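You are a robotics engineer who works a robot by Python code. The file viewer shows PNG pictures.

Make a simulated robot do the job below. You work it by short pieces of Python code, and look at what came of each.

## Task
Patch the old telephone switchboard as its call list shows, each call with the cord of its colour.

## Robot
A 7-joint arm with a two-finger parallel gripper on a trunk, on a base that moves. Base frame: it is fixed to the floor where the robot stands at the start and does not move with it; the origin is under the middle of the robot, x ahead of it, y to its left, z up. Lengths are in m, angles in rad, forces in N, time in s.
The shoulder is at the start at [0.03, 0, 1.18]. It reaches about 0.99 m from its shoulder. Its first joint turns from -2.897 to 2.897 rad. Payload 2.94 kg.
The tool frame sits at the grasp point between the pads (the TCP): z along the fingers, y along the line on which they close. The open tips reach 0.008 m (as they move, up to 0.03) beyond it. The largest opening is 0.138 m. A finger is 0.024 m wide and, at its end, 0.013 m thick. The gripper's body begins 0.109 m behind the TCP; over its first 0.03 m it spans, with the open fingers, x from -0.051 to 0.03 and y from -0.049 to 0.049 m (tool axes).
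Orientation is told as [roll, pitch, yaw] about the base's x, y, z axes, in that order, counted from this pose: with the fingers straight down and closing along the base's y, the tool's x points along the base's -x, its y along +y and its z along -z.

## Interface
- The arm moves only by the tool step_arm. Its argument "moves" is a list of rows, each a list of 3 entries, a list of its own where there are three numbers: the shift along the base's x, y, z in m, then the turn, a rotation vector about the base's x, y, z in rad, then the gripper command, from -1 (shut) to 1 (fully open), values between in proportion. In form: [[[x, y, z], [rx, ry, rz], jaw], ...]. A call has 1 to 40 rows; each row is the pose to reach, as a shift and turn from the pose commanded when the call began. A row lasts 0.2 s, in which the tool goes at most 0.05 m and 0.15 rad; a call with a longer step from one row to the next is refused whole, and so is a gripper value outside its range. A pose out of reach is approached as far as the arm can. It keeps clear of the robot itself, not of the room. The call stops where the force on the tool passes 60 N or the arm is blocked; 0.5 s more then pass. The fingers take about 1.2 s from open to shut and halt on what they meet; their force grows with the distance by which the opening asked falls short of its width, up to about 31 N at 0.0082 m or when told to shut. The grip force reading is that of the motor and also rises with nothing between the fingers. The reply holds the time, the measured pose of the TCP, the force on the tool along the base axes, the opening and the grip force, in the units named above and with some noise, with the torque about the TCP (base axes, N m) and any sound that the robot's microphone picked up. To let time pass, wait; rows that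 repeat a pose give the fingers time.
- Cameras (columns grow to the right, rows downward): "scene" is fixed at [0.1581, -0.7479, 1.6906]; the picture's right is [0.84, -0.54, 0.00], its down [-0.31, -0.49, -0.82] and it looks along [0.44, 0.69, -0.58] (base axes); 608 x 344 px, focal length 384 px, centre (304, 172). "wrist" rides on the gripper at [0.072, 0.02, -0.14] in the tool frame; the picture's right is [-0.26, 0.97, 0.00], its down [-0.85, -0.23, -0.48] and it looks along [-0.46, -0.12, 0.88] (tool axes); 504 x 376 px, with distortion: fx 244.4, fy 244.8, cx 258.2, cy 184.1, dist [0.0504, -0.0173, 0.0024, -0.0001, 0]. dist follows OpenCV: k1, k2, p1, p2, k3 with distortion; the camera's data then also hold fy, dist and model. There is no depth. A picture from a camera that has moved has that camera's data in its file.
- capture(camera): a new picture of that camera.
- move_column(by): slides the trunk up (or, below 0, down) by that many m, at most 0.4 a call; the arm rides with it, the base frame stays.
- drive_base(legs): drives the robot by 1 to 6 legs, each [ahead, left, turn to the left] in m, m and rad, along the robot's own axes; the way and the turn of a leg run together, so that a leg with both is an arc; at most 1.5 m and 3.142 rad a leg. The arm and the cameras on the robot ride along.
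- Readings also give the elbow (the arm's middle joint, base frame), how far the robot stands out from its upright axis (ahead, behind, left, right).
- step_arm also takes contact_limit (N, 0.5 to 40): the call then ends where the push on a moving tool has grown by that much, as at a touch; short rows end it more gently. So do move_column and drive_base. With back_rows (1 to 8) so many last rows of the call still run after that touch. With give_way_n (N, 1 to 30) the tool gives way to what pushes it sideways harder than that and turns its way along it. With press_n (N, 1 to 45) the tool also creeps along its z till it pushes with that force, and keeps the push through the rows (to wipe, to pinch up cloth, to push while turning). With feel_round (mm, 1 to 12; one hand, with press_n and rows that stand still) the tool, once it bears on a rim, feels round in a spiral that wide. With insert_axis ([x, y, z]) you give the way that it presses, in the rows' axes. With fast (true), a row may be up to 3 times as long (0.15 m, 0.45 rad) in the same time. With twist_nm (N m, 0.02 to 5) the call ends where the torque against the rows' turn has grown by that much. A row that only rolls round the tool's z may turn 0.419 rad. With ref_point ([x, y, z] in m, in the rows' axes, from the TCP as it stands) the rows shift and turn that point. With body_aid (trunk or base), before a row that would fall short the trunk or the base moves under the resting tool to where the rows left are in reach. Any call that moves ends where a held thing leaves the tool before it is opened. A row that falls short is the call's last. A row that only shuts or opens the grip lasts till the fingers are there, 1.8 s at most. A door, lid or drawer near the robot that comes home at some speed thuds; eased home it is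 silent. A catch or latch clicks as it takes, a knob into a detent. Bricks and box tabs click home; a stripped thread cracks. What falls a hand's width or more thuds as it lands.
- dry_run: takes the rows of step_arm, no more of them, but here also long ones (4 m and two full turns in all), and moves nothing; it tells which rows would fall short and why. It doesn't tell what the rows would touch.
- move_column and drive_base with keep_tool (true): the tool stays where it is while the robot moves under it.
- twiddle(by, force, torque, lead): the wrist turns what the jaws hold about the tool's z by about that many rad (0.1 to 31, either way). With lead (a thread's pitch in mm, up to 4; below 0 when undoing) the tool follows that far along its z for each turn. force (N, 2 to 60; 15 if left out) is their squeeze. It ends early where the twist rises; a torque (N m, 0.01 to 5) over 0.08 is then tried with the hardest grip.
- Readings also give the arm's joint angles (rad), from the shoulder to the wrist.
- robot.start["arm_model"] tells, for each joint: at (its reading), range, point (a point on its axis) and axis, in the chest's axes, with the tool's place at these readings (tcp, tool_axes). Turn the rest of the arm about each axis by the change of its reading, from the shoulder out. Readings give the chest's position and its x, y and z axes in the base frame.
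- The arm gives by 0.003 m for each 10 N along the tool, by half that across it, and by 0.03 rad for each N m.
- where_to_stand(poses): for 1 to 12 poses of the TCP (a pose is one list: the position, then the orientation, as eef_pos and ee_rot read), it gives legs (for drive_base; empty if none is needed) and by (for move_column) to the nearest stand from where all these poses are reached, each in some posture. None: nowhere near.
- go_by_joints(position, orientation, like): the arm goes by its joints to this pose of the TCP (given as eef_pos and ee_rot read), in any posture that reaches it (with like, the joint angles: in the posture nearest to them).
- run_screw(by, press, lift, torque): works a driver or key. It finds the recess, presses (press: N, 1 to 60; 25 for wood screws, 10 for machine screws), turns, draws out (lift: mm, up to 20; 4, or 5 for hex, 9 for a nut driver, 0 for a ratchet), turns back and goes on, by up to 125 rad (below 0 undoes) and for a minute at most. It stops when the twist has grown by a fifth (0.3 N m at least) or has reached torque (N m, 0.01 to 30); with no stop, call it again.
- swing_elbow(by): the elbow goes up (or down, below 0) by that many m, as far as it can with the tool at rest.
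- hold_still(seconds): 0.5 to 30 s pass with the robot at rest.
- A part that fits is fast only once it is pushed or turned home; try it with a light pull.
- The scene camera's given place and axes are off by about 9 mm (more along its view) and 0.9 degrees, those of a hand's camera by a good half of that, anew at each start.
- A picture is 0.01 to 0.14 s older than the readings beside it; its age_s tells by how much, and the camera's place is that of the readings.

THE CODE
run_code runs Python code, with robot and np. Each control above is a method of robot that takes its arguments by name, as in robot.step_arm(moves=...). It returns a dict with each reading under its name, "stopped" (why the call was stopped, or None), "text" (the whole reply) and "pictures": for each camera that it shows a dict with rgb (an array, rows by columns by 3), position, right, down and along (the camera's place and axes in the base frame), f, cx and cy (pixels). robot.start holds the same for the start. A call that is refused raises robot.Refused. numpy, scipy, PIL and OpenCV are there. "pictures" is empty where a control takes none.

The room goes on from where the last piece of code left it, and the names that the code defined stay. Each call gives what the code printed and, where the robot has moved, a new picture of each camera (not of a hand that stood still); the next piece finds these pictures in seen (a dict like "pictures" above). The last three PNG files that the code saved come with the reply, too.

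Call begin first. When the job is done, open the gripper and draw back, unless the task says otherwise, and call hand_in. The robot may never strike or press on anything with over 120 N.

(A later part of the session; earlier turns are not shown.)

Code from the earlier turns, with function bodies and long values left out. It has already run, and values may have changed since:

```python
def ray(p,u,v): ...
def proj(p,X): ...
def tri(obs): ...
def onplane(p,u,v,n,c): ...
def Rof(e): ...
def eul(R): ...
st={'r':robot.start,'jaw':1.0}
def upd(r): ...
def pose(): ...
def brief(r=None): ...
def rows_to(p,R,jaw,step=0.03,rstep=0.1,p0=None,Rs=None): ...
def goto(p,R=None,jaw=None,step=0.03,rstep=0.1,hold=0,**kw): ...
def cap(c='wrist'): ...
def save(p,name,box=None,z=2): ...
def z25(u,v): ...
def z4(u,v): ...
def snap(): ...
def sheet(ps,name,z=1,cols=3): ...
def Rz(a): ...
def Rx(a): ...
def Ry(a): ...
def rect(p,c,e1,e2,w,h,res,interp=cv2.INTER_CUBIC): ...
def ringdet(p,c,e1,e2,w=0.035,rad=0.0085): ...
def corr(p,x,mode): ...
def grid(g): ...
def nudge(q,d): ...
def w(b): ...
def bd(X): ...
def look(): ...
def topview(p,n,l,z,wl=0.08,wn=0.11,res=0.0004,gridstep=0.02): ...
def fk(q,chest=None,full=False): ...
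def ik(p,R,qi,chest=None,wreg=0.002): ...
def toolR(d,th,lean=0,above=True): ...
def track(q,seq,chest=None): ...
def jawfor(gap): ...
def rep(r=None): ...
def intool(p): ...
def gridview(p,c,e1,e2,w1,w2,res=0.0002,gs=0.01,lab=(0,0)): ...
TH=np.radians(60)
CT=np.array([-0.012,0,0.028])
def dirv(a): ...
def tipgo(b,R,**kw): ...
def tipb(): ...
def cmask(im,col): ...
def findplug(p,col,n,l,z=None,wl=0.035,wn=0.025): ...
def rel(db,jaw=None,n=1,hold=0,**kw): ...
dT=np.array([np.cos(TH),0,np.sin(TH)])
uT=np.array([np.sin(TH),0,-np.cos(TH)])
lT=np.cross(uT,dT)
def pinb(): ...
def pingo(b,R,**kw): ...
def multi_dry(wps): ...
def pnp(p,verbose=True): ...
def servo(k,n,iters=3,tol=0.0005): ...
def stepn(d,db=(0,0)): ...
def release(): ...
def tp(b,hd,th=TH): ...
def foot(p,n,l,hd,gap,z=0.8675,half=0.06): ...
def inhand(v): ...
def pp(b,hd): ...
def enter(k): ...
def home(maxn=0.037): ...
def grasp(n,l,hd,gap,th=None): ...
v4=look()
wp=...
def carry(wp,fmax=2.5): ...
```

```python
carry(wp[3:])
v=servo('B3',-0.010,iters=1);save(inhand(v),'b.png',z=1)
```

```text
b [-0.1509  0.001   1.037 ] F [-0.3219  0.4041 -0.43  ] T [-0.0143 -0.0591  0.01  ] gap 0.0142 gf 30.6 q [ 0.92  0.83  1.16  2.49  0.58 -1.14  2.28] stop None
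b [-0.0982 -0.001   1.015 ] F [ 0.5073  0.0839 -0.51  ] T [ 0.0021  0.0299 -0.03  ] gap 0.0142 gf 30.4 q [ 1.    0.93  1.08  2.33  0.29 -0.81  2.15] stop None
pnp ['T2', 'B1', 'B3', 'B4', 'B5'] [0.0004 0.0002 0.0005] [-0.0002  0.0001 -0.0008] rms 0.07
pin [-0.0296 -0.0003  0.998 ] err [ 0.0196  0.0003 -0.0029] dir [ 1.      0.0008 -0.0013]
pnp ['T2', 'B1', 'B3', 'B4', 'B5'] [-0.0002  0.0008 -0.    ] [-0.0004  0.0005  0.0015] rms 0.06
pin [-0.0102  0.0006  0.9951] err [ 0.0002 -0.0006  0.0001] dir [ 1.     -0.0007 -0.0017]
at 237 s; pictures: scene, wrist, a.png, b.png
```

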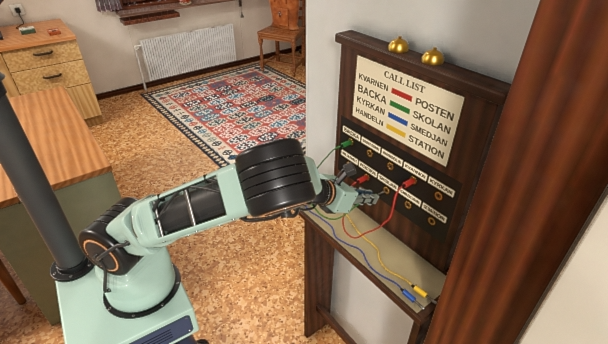

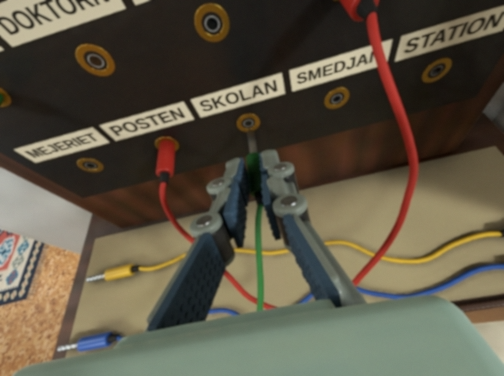

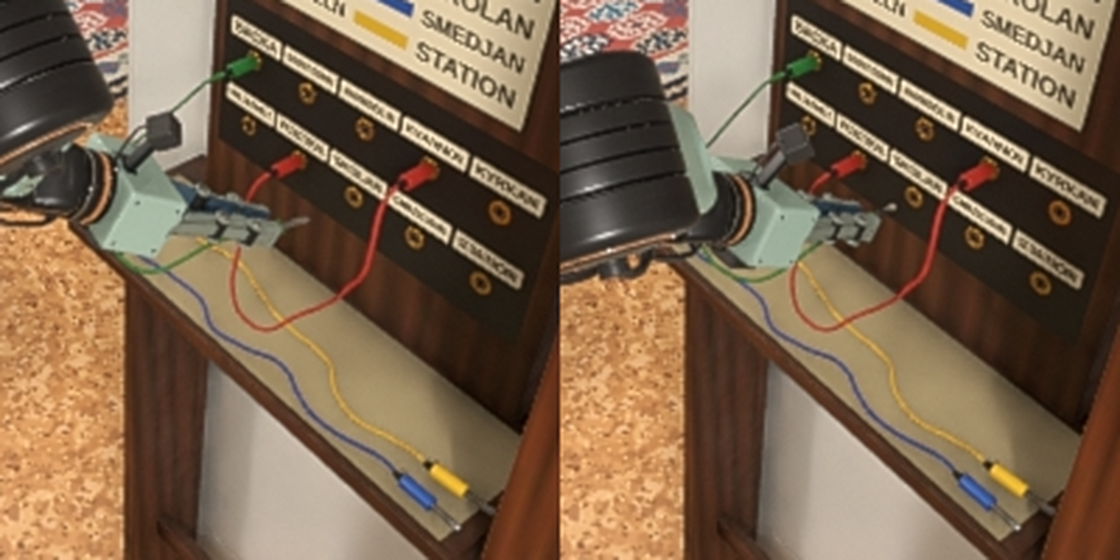

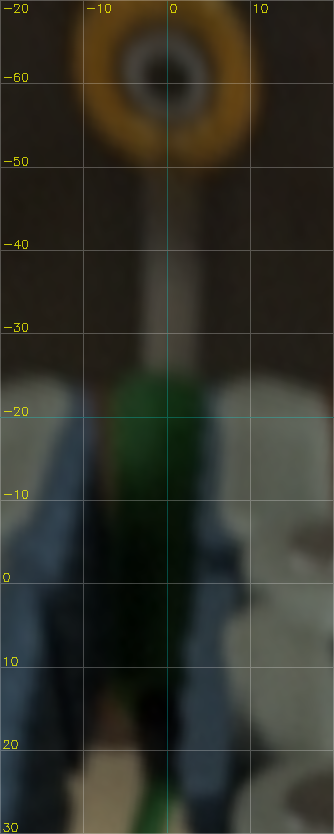

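```python
PIN=CT+uT*0.007+dT*0.050-lT*0.0001
if enter('B3'): ok=home()
```

```text
pnp ['T2', 'B1', 'B3', 'B4', 'B5'] [-0.0002  0.0008 -0.    ] [-0.0004  0.0005  0.0015] rms 0.06
pin [-0.0102  0.      0.9951] err [ 0.0062 -0.      0.0001] dir [ 1.     -0.0006 -0.0017]
pnp ['T2', 'B1', 'B3', 'B4', 'B5'] [ 0.0004 -0.0001  0.001 ] [0.0001 0.0007 0.0014] rms 0.07
pin [-0.004  -0.0002  0.9948] err [0.     0.0002 0.0003] dir [ 1.     -0.0007 -0.0019]
b [-0.0575  0.0011  1.0125] F [-0.7693  0.4563 -1.1   ] T [-0.0099  0.1411  0.04  ] gap 0.0142 gf 30.9 q [ 0.92  0.96  1.04  2.2   0.34 -0.75  2.11] stop None
[0.0106 0.0011 0.9948]
[0.0122 0.0006 0.9938] [-1.9  0.9 -1.4] [-0.01  0.06  0.06] []
[0.0139 0.0009 0.9945] [-3.3  0.4 -0.9] [-0.01  0.11  0.06] []
[0.0156 0.0012 0.9946] [-2.6  0.8 -0.5] [0.01 0.08 0.07] []
[0.0182 0.0009 0.994 ] [-2.5  0.4 -0.8] [0.02 0.08 0.  ] []
[0.0185 0.0009 0.9941] [-4.9  0.4 -0.5] [-0.01  0.12 -0.01] []
[0.0193 0.0008 0.9949] [-7.  -1.1 -0.2] [-0.01  0.17 -0.02] []
[0.0199 0.0009 0.9938] [-8.7 -0.9  0.5] [ 0.    0.18 -0.01] []
[0.0231 0.0008 0.9942] [-9.3 -0.3 -0.2] [0.03 0.16 0.  ] []
[0.0253 0.0003 0.9945] [-8.2 -0.  -0.5] [-0.02  0.19 -0.01] []
[ 0.0265 -0.      0.993 ] [-8.3 -0.2 -0.7] [0.   0.17 0.01] []
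[ 0.029  -0.0004  0.9936] [-7.9  0.4  0.1] [-0.02  0.16  0.02] []
[0.0309 0.0004 0.9941] [-8.6 -0.3  0.1] [-0.02  0.12  0.01] ['heard: snap']
[0.0311 0.0013 0.9947] [-11.    0.3   0.7] [-0.03  0.19  0.  ] []
[0.0312 0.0011 0.9946] [-15.2  -0.7   0.9] [-0.03  0.25 -0.01] []
[0.0312 0.0011 0.9946] [-19.9  -0.4   2.9] [ 0.03  0.26 -0.01] []
[0.0312 0.0011 0.9946] [-16.   -0.2   0.9] [0.01 0.33 0.01] []
[0.0312 0.0013 0.9947] [-12.4  -0.4   1.7] [0.02 0.24 0.01] []
[0.0312 0.0013 0.9947] [-7.3 -0.3  0.1] [-0.    0.22  0.04] []
[0.0313 0.0013 0.9951] [-5.1  0.4  1.8] [0.01 0.12 0.04] []
[0.0312 0.0012 0.995 ] [-3.4 -0.4 -0.3] [0.01 0.09 0.05] []
[0.0312 0.0011 0.995 ] [-0.2  0.4 -0.5] [0.02 0.11 0.05] []
[0.0312 0.0012 0.9952] [ 2.5  0.2 -0.8] [-0.01  0.02  0.04] []
snap True depth 0.031160571174508277 after pull 0.031192595758573475
at 256 s; pictures: scene, wrist, b.png
```

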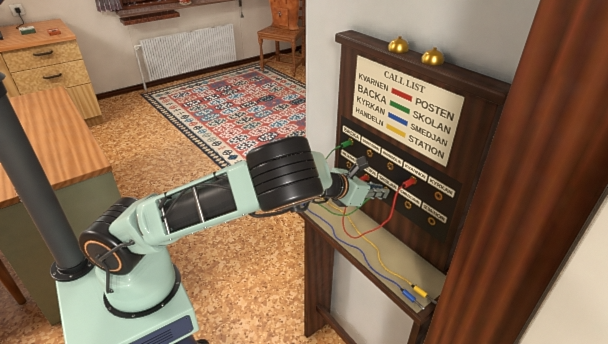

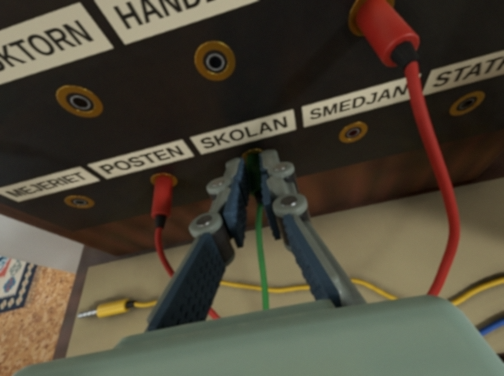

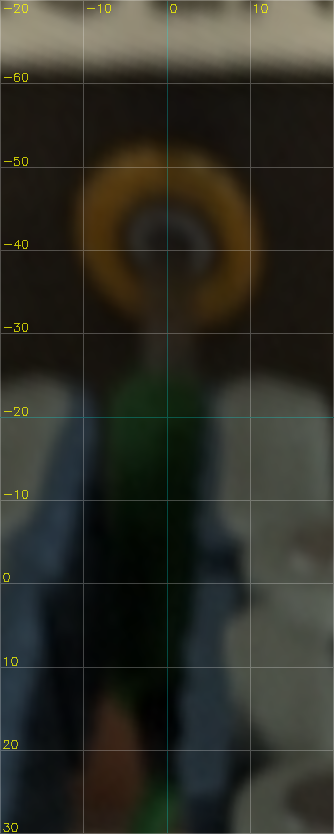

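```python
release()
goto(*tp([-0.14,0.0,1.10],0),jaw=jawfor(0.10),hold=2);rep()
v1=look();q1=pnp(v1);save(v1,'b.png',z=2.5);Sx=cap('scene');save(Sx,'a.png',(280,130,470,320),6)
```

```text
b [-0.0371  0.0014  1.0125] F [ 0.2259  0.074  -0.14  ] T [-0.0071  0.0406  0.01  ] gap 0.0334 gf 0.0 q [ 0.88  0.97  1.03  2.13  0.35 -0.73  2.09] stop None
b [-0.1129  0.0002  1.0712] F [-0.3918  0.1284 -0.1   ] T [ 0.0591 -0.0143  0.02  ] gap 0.0334 gf 0.0 q [ 1.12  0.74  1.21  2.38  0.42 -0.7   2.16] stop None
b [-0.1573 -0.0005  1.1251] F [-0.3256  0.0735  0.35  ] T [ 0.0107  0.0093 -0.03  ] gap 0.0995 gf 0.1 q [ 1.42  0.54  1.49  2.48  0.5  -0.55  2.23] stop None
pnp ['T2', 'T3', 'T5'] [-0.0002  0.0002 -0.0002] [-0.0004  0.0002  0.001 ] rms 0.04
at 261 s; pictures: scene, wrist, b.png, a.png
```

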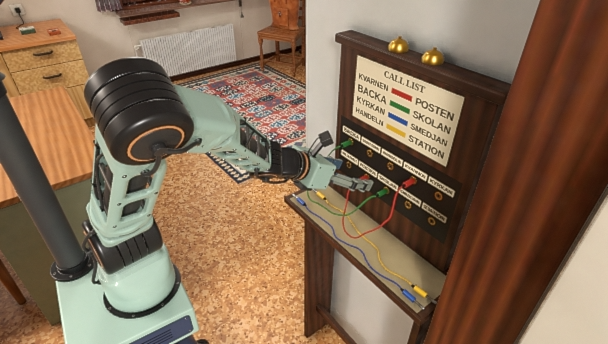

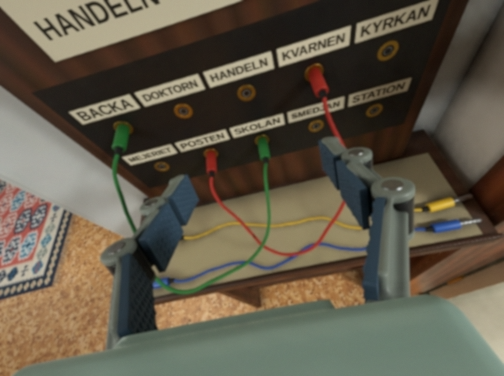

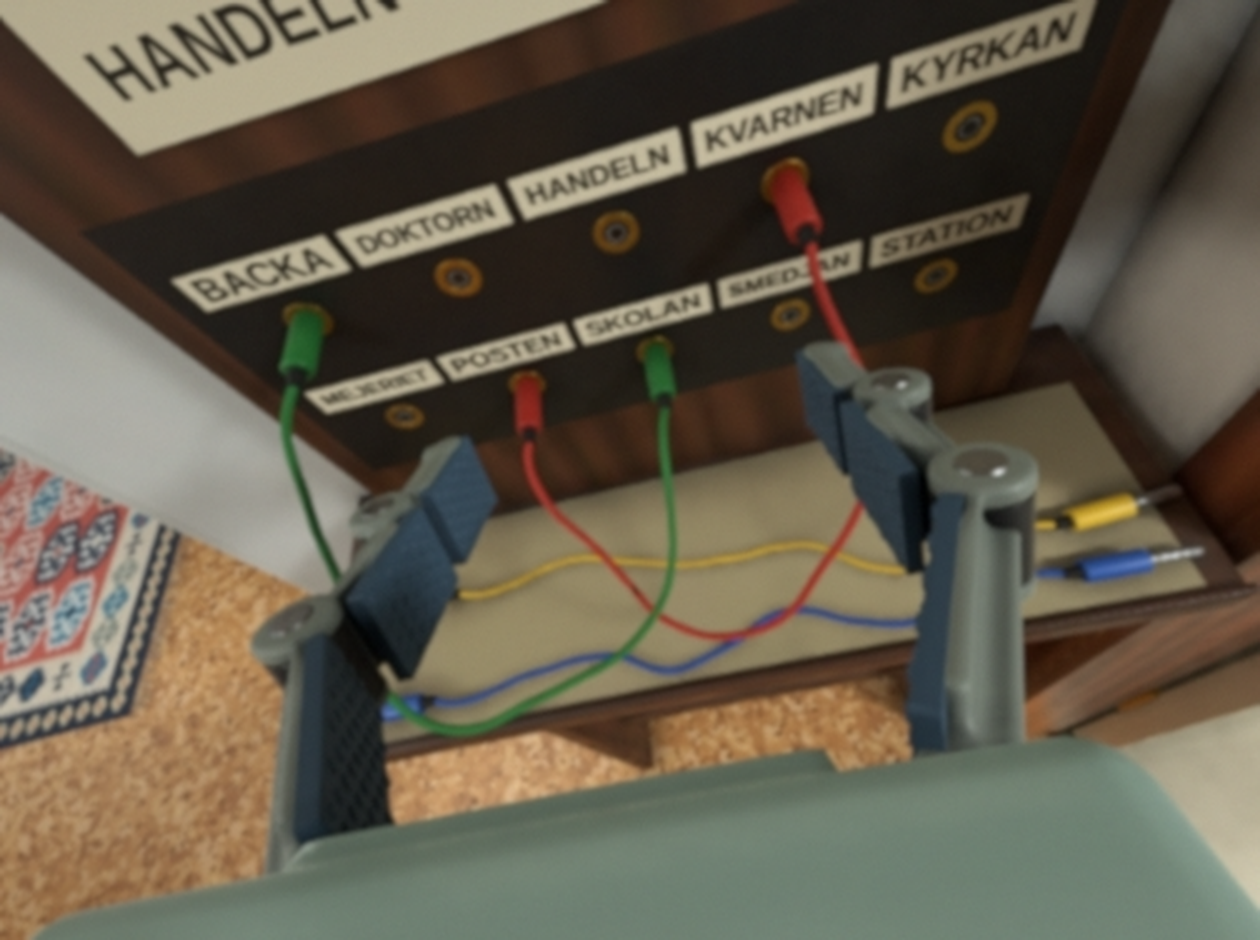

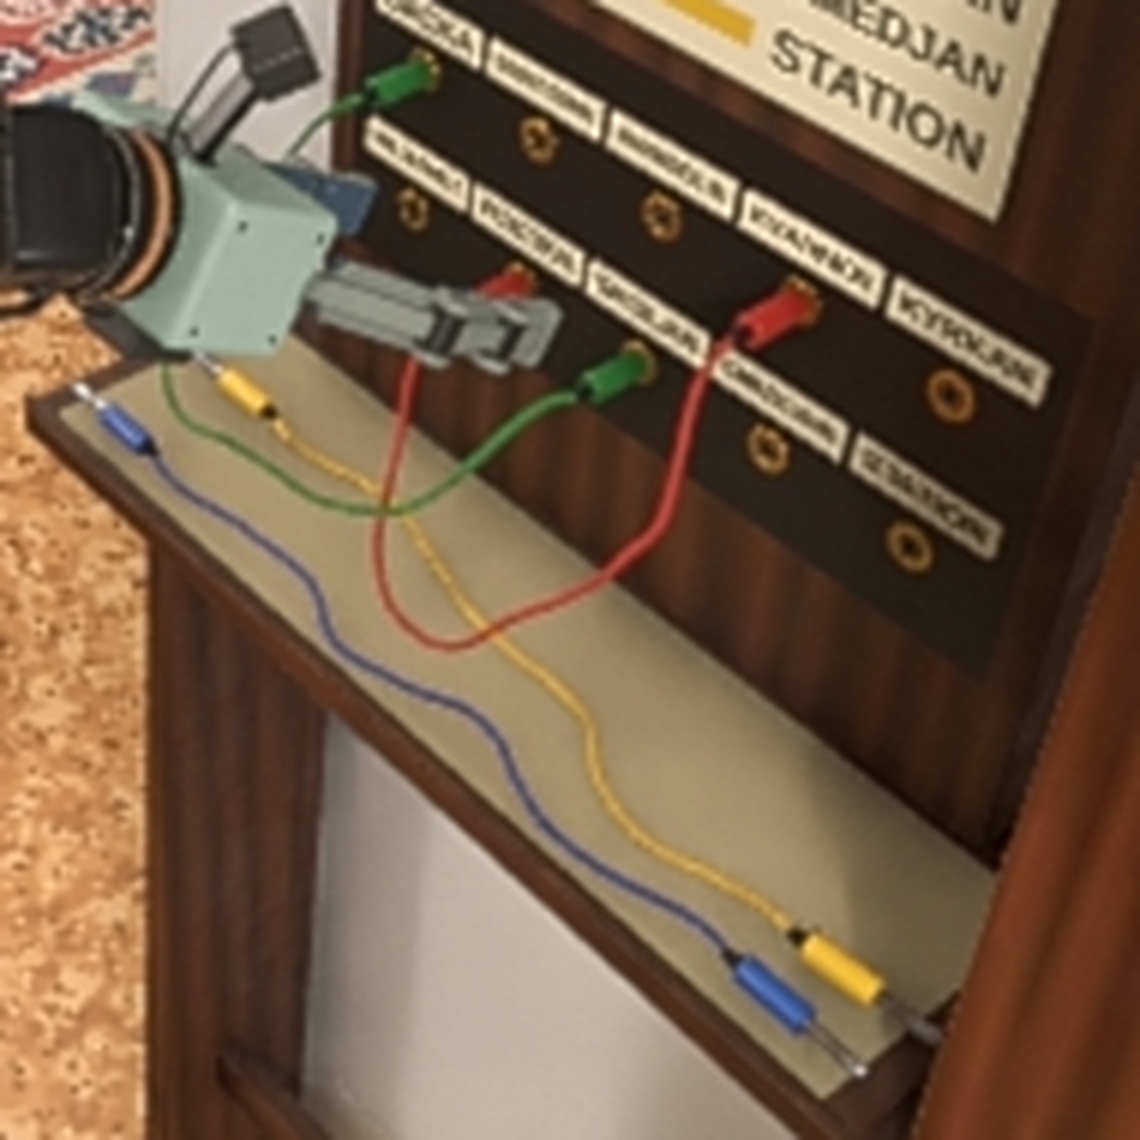

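```python
wp=[tp([-0.17,-0.10,1.08],-35),tp([-0.18,-0.19,0.98],-65),tp([-0.165,-0.22,0.92],-80)]
multi_dry(wp)
for p,R in wp:
    r=goto(p,R,jaw=jawfor(0.06),step=0.02,hold=1);rep()
    if r['stopped'] or np.linalg.norm(r['force'])>4:break
va=look()
goto(*tp([-0.135,-0.222,0.905],-84),step=0.012,hold=2,contact_limit=5);rep()
vb=look()
sheet([topview(x,-0.135,-0.235,z,wl=0.06,wn=0.045,res=0.0002,gridstep=0.01) for z in(0.8675,0.861) for x in (va,vb,v1)],'a.png',cols=3,z=0.9)
save(vb,'b.png',(180,80,400,300),4)
```

```text
every row is in reach
b [-0.1856 -0.0905  1.1045] F [0.2138 0.1852 1.    ] T [-0.0285  0.0221 -0.04  ] gap 0.0596 gf 0.1 q [ 1.08  0.46  1.26  2.47  0.98 -1.01  2.37] stop None
b [-0.1881 -0.1708  1.0037] F [-0.6552  0.6486 -0.1   ] T [0.   0.   0.02] gap 0.0596 gf 0.1 q [ 0.7   0.88  0.9   2.18  1.11 -1.48  2.54] stop None
b [-0.1695 -0.2043  0.9448] F [-0.3918  0.1284 -0.4   ] T [-0.0285  0.0221 -0.03  ] gap 0.0596 gf 0.1 q [ 0.59  1.09  0.79  1.88  1.21 -1.57  2.58] stop None
b [-0.136  -0.2031  0.9309] F [ 0.6269 -0.0651 -0.03  ] T [0.0029 0.0399 0.02  ] gap 0.0596 gf 0.0 q [ 0.52  1.18  0.78  1.68  1.24 -1.6   2.52] stop None
at 269 s; pictures: scene, wrist, a.png, b.png
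```

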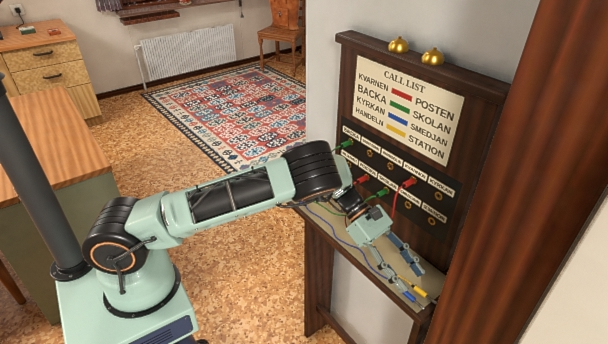

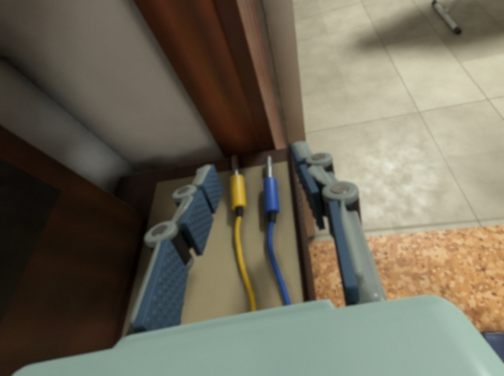

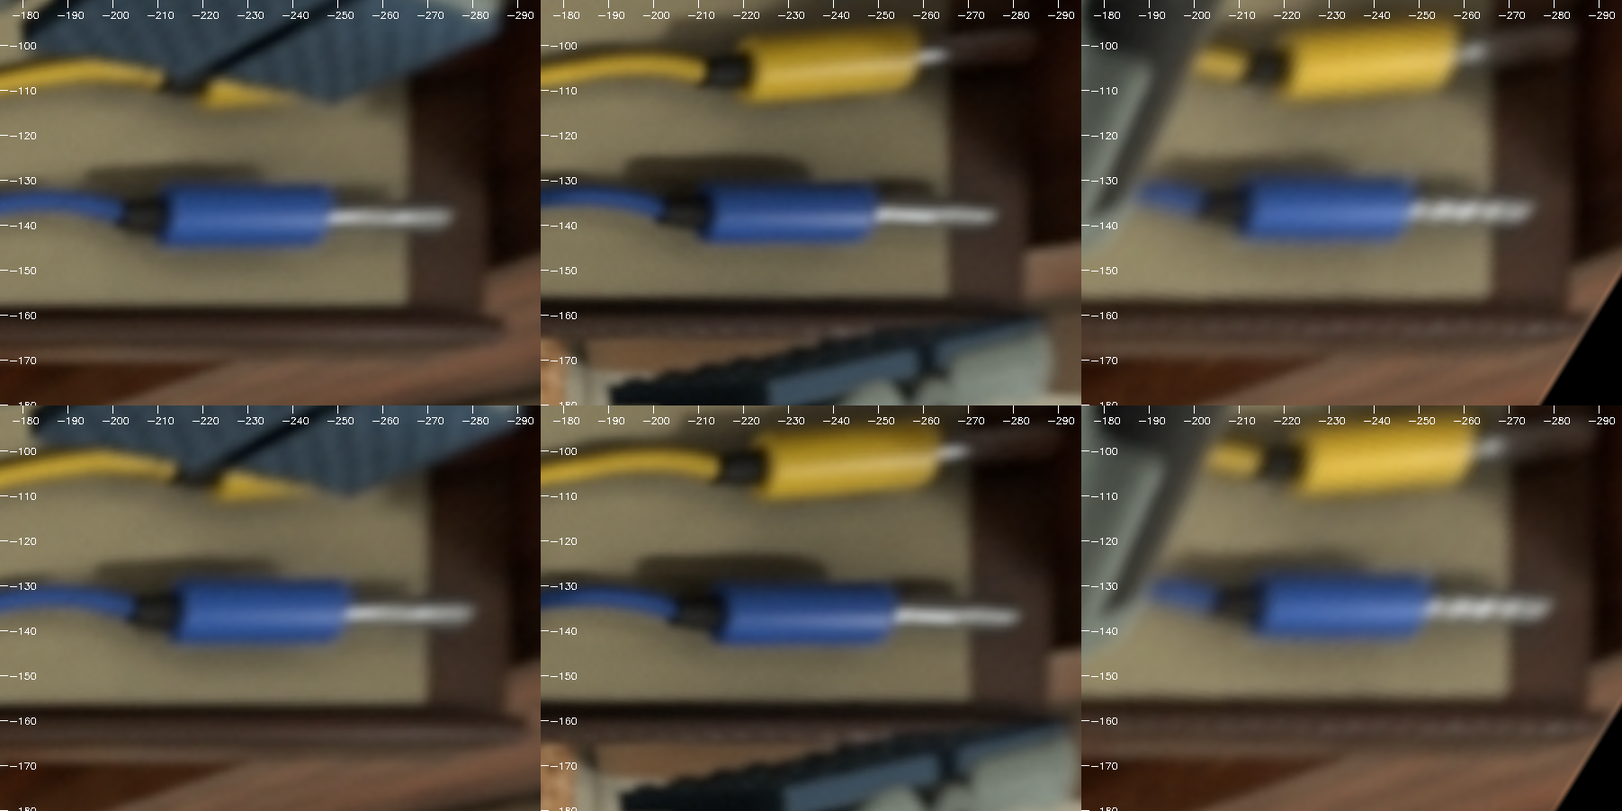

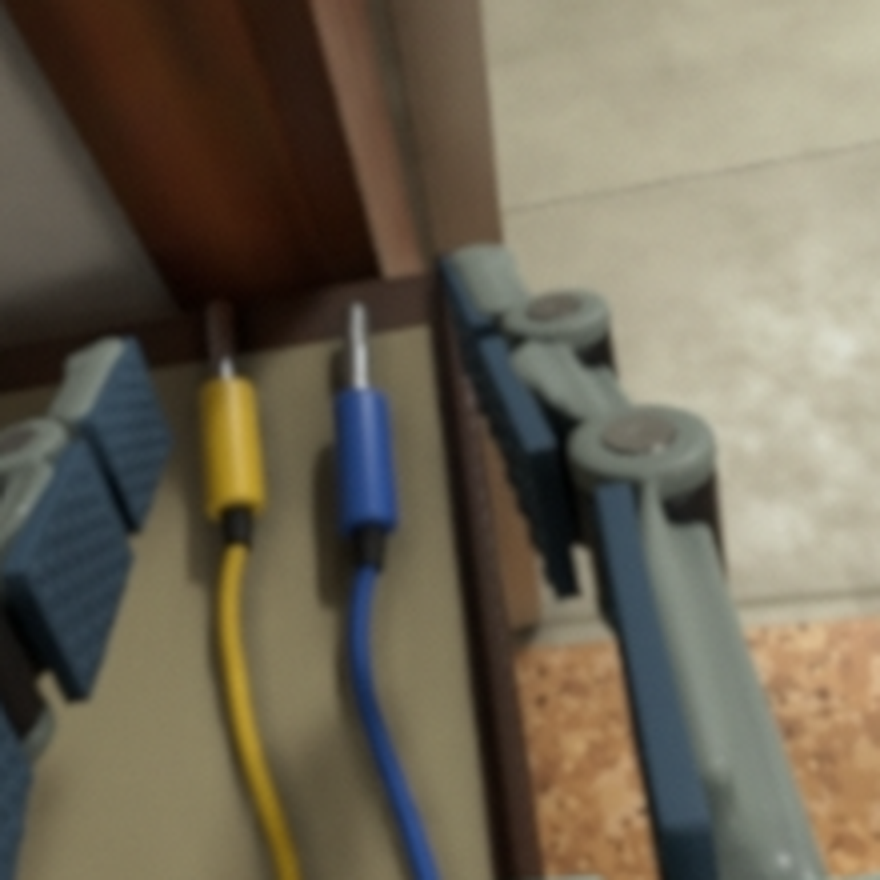

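```python
goto(*tp([-0.137,-0.227,0.886],-89),jaw=jawfor(0.0185),step=0.008,hold=4,contact_limit=4);rep();print(tipb())
vb=look();t=tipb();save(foot(vb,t[0],t[1],-89,0.0185,half=0.05),'a.png',z=1.5)
```

```text
b [-0.1367 -0.2074  0.9086] F [ 0.0443  0.3377 -0.22  ] T [ 0.01   -0.0007  0.05  ] gap 0.0178 gf 0.0 q [ 0.49  1.25  0.76  1.58  1.27 -1.62  2.54] stop None
[-0.1362 -0.2257  0.8842]
at 270 s; pictures: scene, wrist, a.png
```

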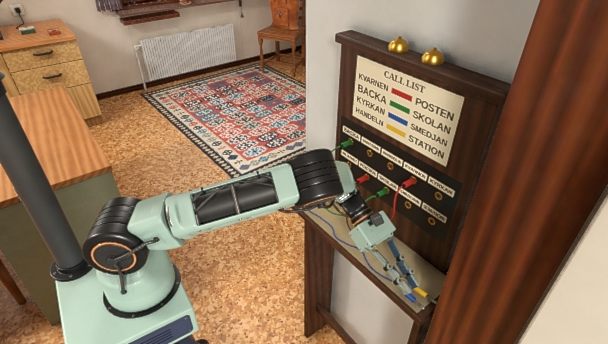

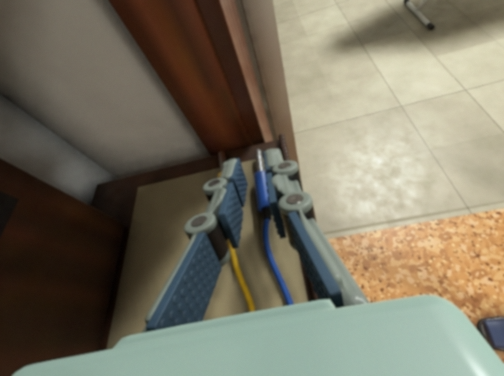

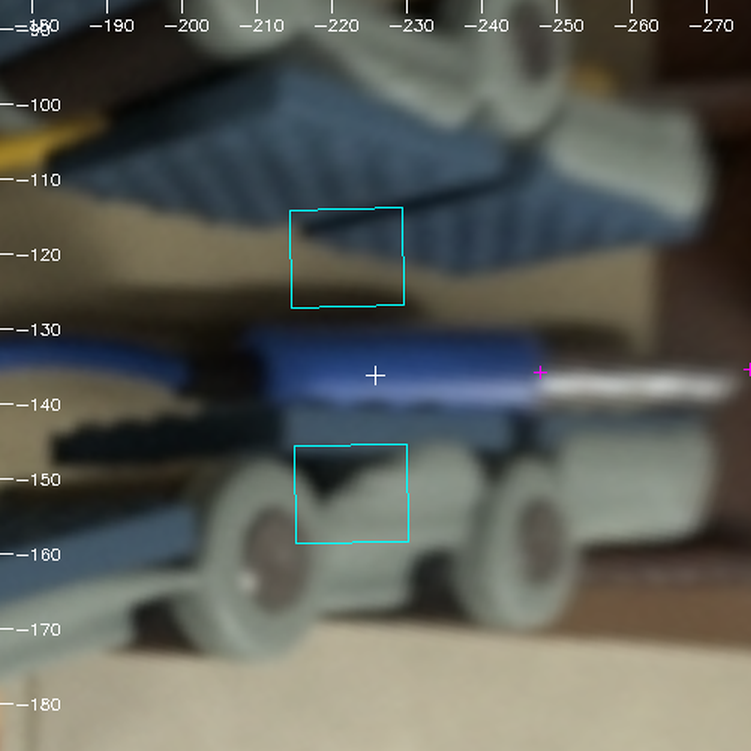

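```python
def finish_grasp(zmax=0.8628):
    rel([0,0,0.857-tipb()[2]],n=14,contact_limit=3);rep();t=tipb();print(t)
    a=look()
    if t[2]>zmax: print('touched high');save(a,'a.png',(150,80,370,300),4);return False
    rel([0,0,0.0006],hold=1)
    rel([0,0,0],jaw=-1,hold=2);rep();print(tipb());st['gz']=tipb()[2]
    b=look()
    rel([0,0,0.02],n=4,hold=2,contact_limit=8);rep()
    c=look()
    sheet([x['rgb'][90:290,160:360] for x in (a,b,c)],'a.png',cols=3,z=2.7)
    save(inhand(c),'b.png',z=1)
    return True
finish_grasp()
```

```text
b [-0.1362 -0.2093  0.8849] F [-0.2281 -0.3846  0.    ] T [ 0.0085 -0.0207  0.    ] gap 0.0178 gf 0.1 q [ 0.48  1.3   0.74  1.54  1.25 -1.61  2.56] stop stopped in row 14: the force on the tool changed by as much as was asked; the commanded pose now lies on the row's line, as far along as the tool got
[-0.1358 -0.2276  0.8605]
b [-0.1382 -0.2094  0.8846] F [-0.1027 -0.3134  0.25  ] T [0.0207 0.0085 0.01  ] gap 0.014 gf 30.8 q [ 0.48  1.3   0.74  1.55  1.25 -1.61  2.56] stop None
[-0.1378 -0.2277  0.8602]
b [-0.138  -0.208   0.9056] F [-0.2637 -0.1816 -0.32  ] T [ 0.0199 -0.0014  0.03  ] gap 0.014 gf 30.2 q [ 0.49  1.25  0.75  1.57  1.27 -1.61  2.54] stop None
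at 277 s; pictures: scene, wrist, a.png, b.png
```

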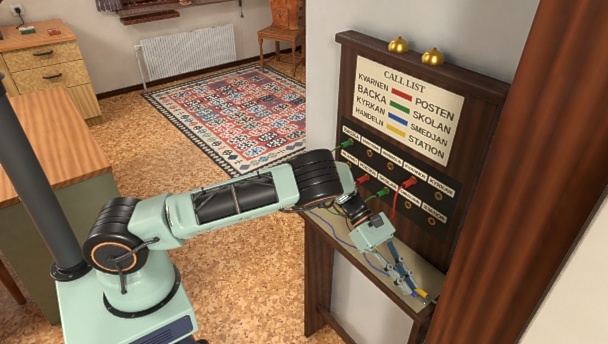

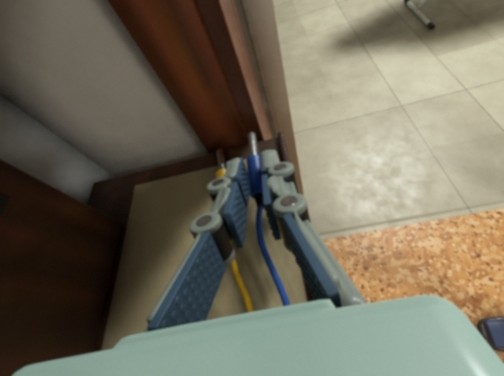

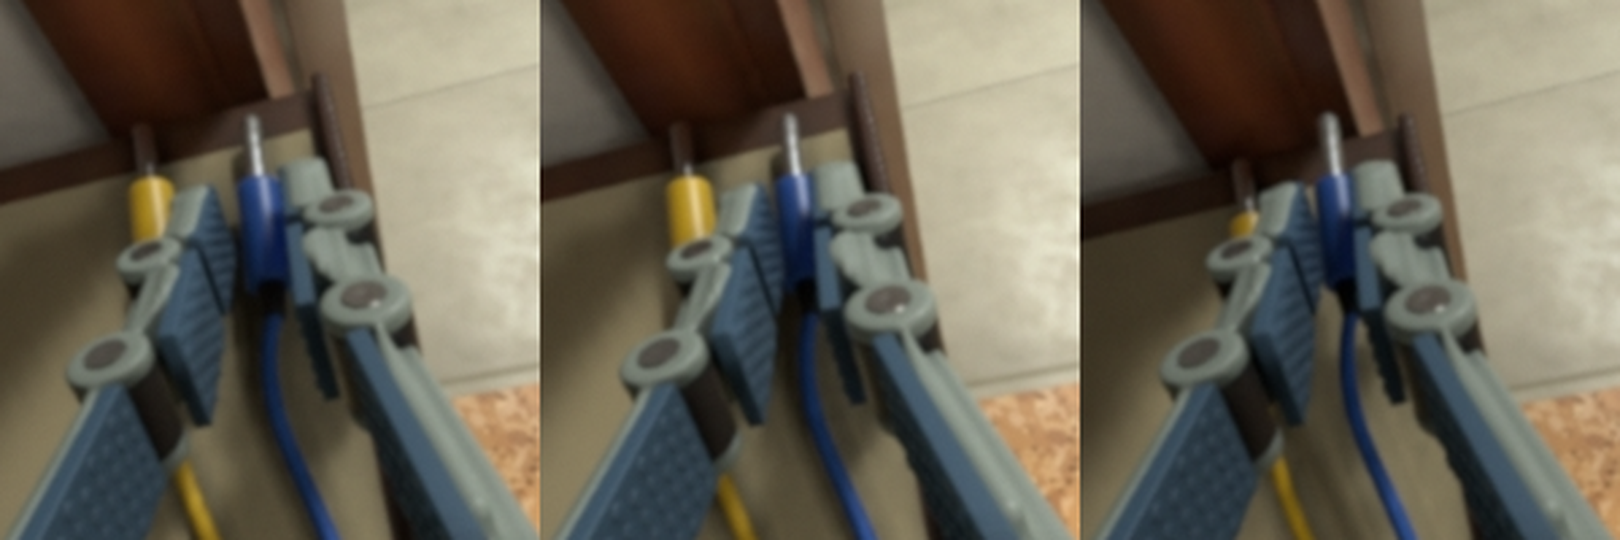

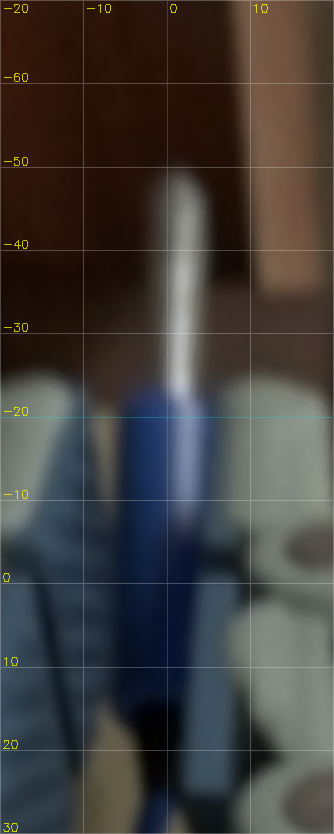

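```python
PIN=CT+uT*0.007+dT*0.0485-lT*0.001
wp=[pp([-0.075,-0.225,0.96],-58),pp([-0.025,-0.16,0.995],-20),pp([-0.022,-0.08,0.995],0)]
multi_dry(wp);carry(wp)
v=look();save(inhand(v),'b.png',z=1)
```

```text
every row is in reach
b [-0.1079 -0.1682  0.9775] F [-0.2187  0.0257 -0.15  ] T [0.0007 0.01   0.    ] gap 0.014 gf 30.7 q [ 0.62  0.98  0.81  1.98  1.   -1.36  2.43] stop None
b [-0.0879 -0.1367  1.0114] F [ 0.0676 -0.3157  0.05  ] T [ 0.0192 -0.0114  0.    ] gap 0.014 gf 31.0 q [ 0.94  0.81  0.85  2.21  0.37 -0.83  2.38] stop None
b [-0.0885 -0.0785  1.0118] F [0.4875 0.366  0.1   ] T [0.   0.   0.02] gap 0.014 gf 30.8 q [ 1.08  0.86  0.93  2.23  0.04 -0.6   2.35] stop None
at 284 s; pictures: scene, wrist, a.png, b.png
```

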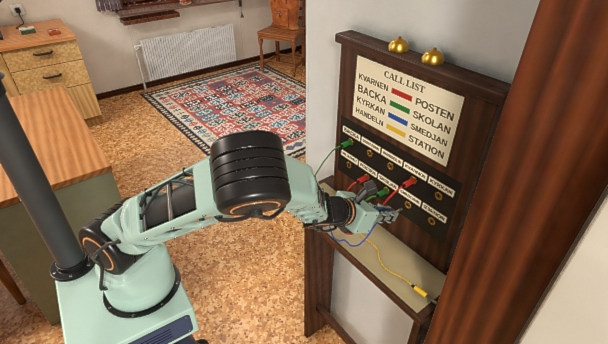

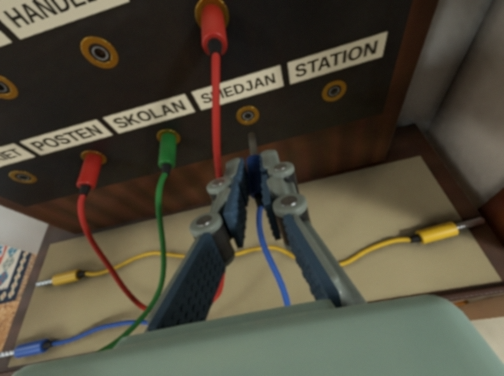

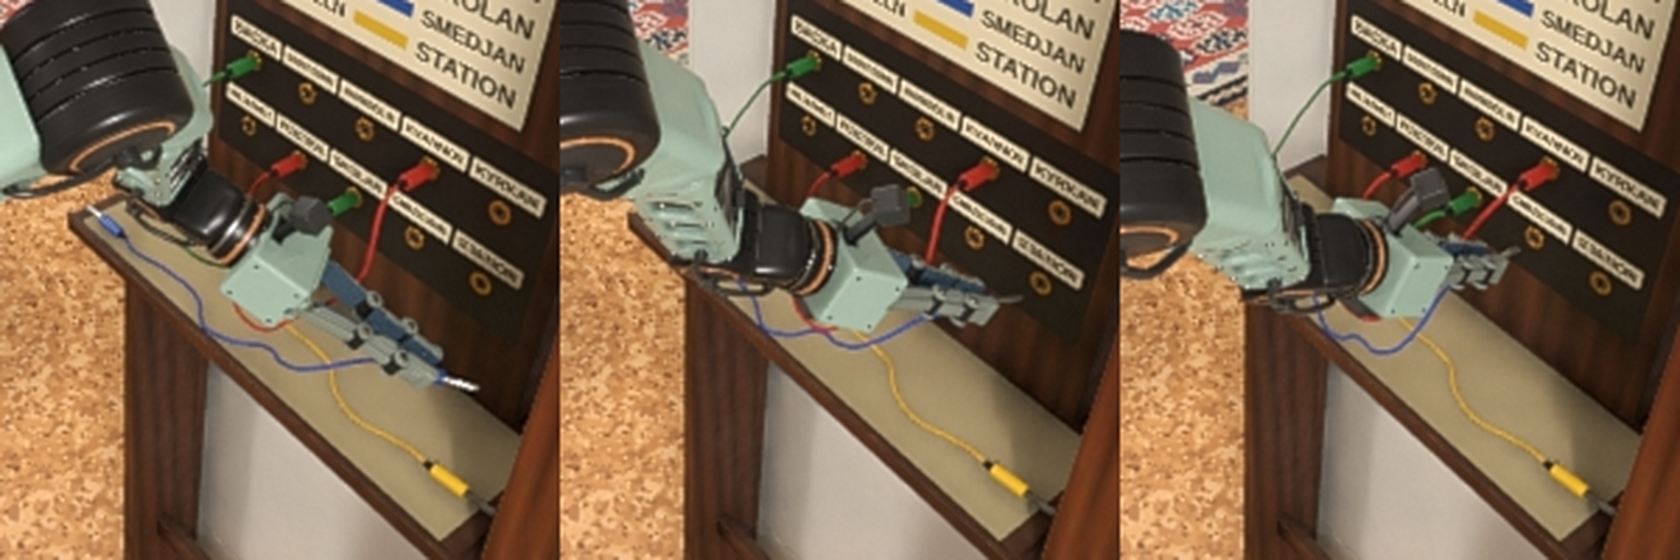

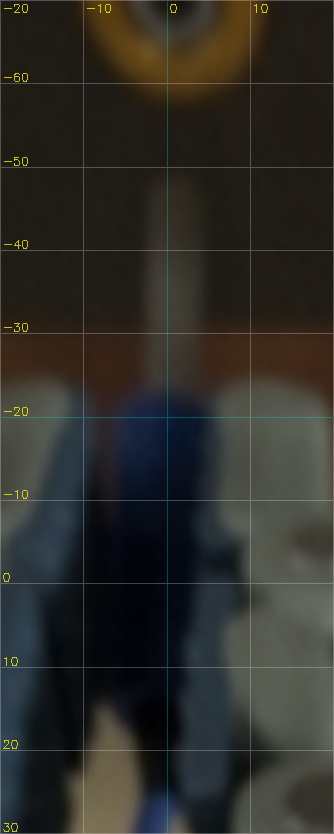

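```python
PIN=CT+uT*0.007+dT*0.0485-lT*0.0012
goto(*pp([-0.016,-0.08,0.995],1.5),step=0.005,hold=2);rep()
v=servo('B4',-0.010,iters=1)
if enter('B4'): ok=home()
```

```text
b [-0.0822 -0.0806  1.0137] F [ 0.0913  0.1539 -0.55  ] T [0.0014 0.0199 0.02  ] gap 0.014 gf 31.1 q [ 1.09  0.87  0.94  2.21  0.01 -0.56  2.35] stop None
pnp ['T3', 'B1', 'B4', 'B5'] [-0.0005 -0.0005 -0.0001] [ 0.0012 -0.0003  0.0016] rms 0.04
pin [-0.016  -0.0808  0.9961] err [ 0.006  0.001 -0.001] dir [ 0.9997  0.0229 -0.0008]
pnp ['T3', 'B1', 'B4', 'B5'] [ 0.     -0.0004 -0.0002] [0.001  0.0001 0.0028] rms 0.04
pin [-0.0103 -0.0799  0.9953] err [ 0.0003  0.0001 -0.0001] dir [ 0.9998  0.0221 -0.0012]
pnp ['T3', 'B1', 'B4', 'B5'] [-0.     -0.0004 -0.0002] [0.0009 0.0001 0.0026] rms 0.04
pin [-0.0103 -0.0799  0.9953] err [ 0.0063  0.0001 -0.0001] dir [ 0.9998  0.0219 -0.0012]
pnp ['T3', 'B4', 'B5'] [ 0.0011 -0.0003  0.0009] [0.0001 0.0001 0.0004] rms 0.05
pin [-0.0034 -0.0795  0.9948] err [-0.0006 -0.0003  0.0003] dir [ 0.9998  0.0217 -0.0013]
b [-0.0552 -0.0807  1.0134] F [-1.3898 -1.2035  0.3   ] T [ 0.0014  0.0199 -0.05  ] gap 0.014 gf 31.1 q [ 1.02  0.89  0.92  2.12  0.05 -0.54  2.33] stop None
[ 0.0116 -0.0807  0.9961]
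[ 0.0123 -0.0803  0.996 ] [-2.5 -0.4  0.3] [-0.02  0.01 -0.06] []
[ 0.0141 -0.0806  0.9953] [-2.5 -1.3 -0.1] [-0.04  0.01 -0.01] []
[ 0.0166 -0.08    0.9952] [-2.9 -0.6 -0.4] [-0.03  0.01 -0.09] []
[ 0.0186 -0.0799  0.996 ] [-2.4 -1.3 -0.2] [-0.02  0.06 -0.06] []
[ 0.0191 -0.0795  0.9945] [-4.9 -1.4  0.2] [0.   0.06 0.01] []
[ 0.0206 -0.0807  0.9961] [-7.2 -0.8  0.4] [-0.    0.07 -0.05] []
[ 0.0202 -0.0792  0.9957] [-9.3 -1.3  0.2] [-0.01  0.13 -0.04] []
[ 0.0245 -0.081   0.9949] [-8.6 -0.1  0.8] [ 0.01  0.07 -0.01] []
[ 0.0257 -0.0805  0.9962] [-8.   0.1  0.5] [ 0.04  0.1  -0.01] []
[ 0.0278 -0.0799  0.9942] [-7.6  0.2  1.9] [ 0.04  0.09 -0.03] []
[ 0.029  -0.0807  0.9938] [-7.8  0.   0.5] [ 0.01  0.11 -0.01] ['heard: snap']
[ 0.0303 -0.0811  0.9955] [-9.7  0.   2.2] [0.02 0.1  0.  ] []
[ 0.0303 -0.0812  0.9954] [-11.9  -0.2   0.6] [ 0.    0.14 -0.06] []
[ 0.0304 -0.0813  0.9953] [-16.7   0.2   1.5] [ 0.02  0.17 -0.03] []
[ 0.0303 -0.0813  0.9953] [-12.6   0.3   2.8] [-0.02  0.16 -0.02] []
[ 0.0303 -0.0813  0.9953] [-8.4 -0.1  1.8] [-0.01  0.13 -0.05] []
[ 0.0303 -0.0813  0.9953] [-4.4 -0.   0.6] [ 0.03  0.13 -0.04] []
[ 0.0303 -0.0813  0.9954] [-1.7  0.5 -0.5] [0.01 0.13 0.  ] []
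[ 0.0303 -0.0813  0.9955] [-0.6  0.7 -0.8] [0.06 0.07 0.02] []
[ 0.0303 -0.0814  0.9956] [1.2 1.8 0.1] [ 0.04 -0.    0.04] []
[ 0.0303 -0.0814  0.9956] [ 3.9  2.1 -0.2] [ 0.03 -0.03  0.08] []
snap True depth 0.030366351027785274 after pull 0.03025514010133422
at 304 s; pictures: scene, wrist, b.png
```

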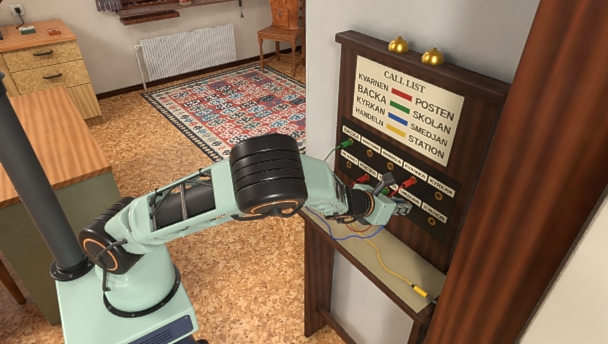

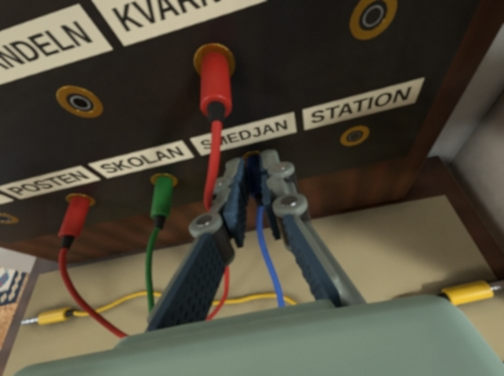

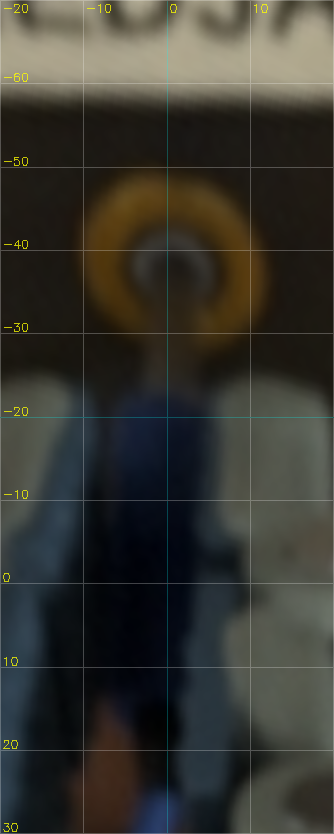

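```python
def release(side=0.0):
    rel([0.0006,0,0],hold=1)
    rel([0,0,0],jaw=jawfor(0.026),hold=3);rep()
    rel([-0.025,0,0.02],n=4,contact_limit=4);rep()
    if st['r']['stopped']:return False
    rel([-0.07,side,0.03],n=7,hold=1,contact_limit=4);rep()
    return not st['r']['stopped']
if release(-0.02):
    v0=look()
    wp=[tp([-0.15,-0.05,1.13],0),tp([-0.19,0.10,1.12],35),tp([-0.21,0.22,1.02],60)]
    multi_dry(wp)
    carry(wp)
    v4=look();save(topview(v4,-0.10,0.2,0.8675,wl=0.11,wn=0.09,res=0.00025),'b.png',z=1);save(v0,'c.png',z=2)
```

```text
b [-0.0374 -0.0816  1.0132] F [ 0.4603 -0.013   0.08  ] T [-0.0007 -0.01    0.    ] gap 0.0256 gf 0.1 q [ 0.99  0.91  0.9   2.06  0.07 -0.51  2.31] stop None
b [-0.0623 -0.0803  1.0331] F [ 0.6552 -0.6486 -1.    ] T [0. 0. 0.] gap 0.0256 gf 0.0 q [ 1.06  0.84  0.96  2.15  0.07 -0.5   2.33] stop None
b [-0.1326 -0.1018  1.0618] F [ 0.3775 -0.3279 -0.5   ] T [ 0.    0.   -0.02] gap 0.0256 gf 0.1 q [ 1.35  0.72  1.1   2.34 -0.04 -0.46  2.41] stop None
every row is in reach
b [-0.1671 -0.0494  1.154 ] F [ 0.2208 -0.1362  0.46  ] T [-0.0029 -0.0399  0.01  ] gap 0.0256 gf 0.1 q [ 1.72  0.4   1.6   2.44  0.13 -0.31  2.57] stop None
b [-0.2054  0.0886  1.1458] F [-0.2694 -0.121   0.17  ] T [0.052  0.0263 0.03  ] gap 0.0256 gf 0.0 q [ 1.62  0.78  1.66  2.45 -0.13 -0.01  2.33] stop None
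b [-0.2199  0.2043  1.0439] F [ 0.2073 -0.045   0.01  ] T [0.0021 0.0299 0.02  ] gap 0.0256 gf 0.1 q [ 1.15  1.1   1.31  2.34 -0.31  0.04  2.06] stop None
at 320 s; pictures: scene, wrist, a.png, b.png, c.png
```

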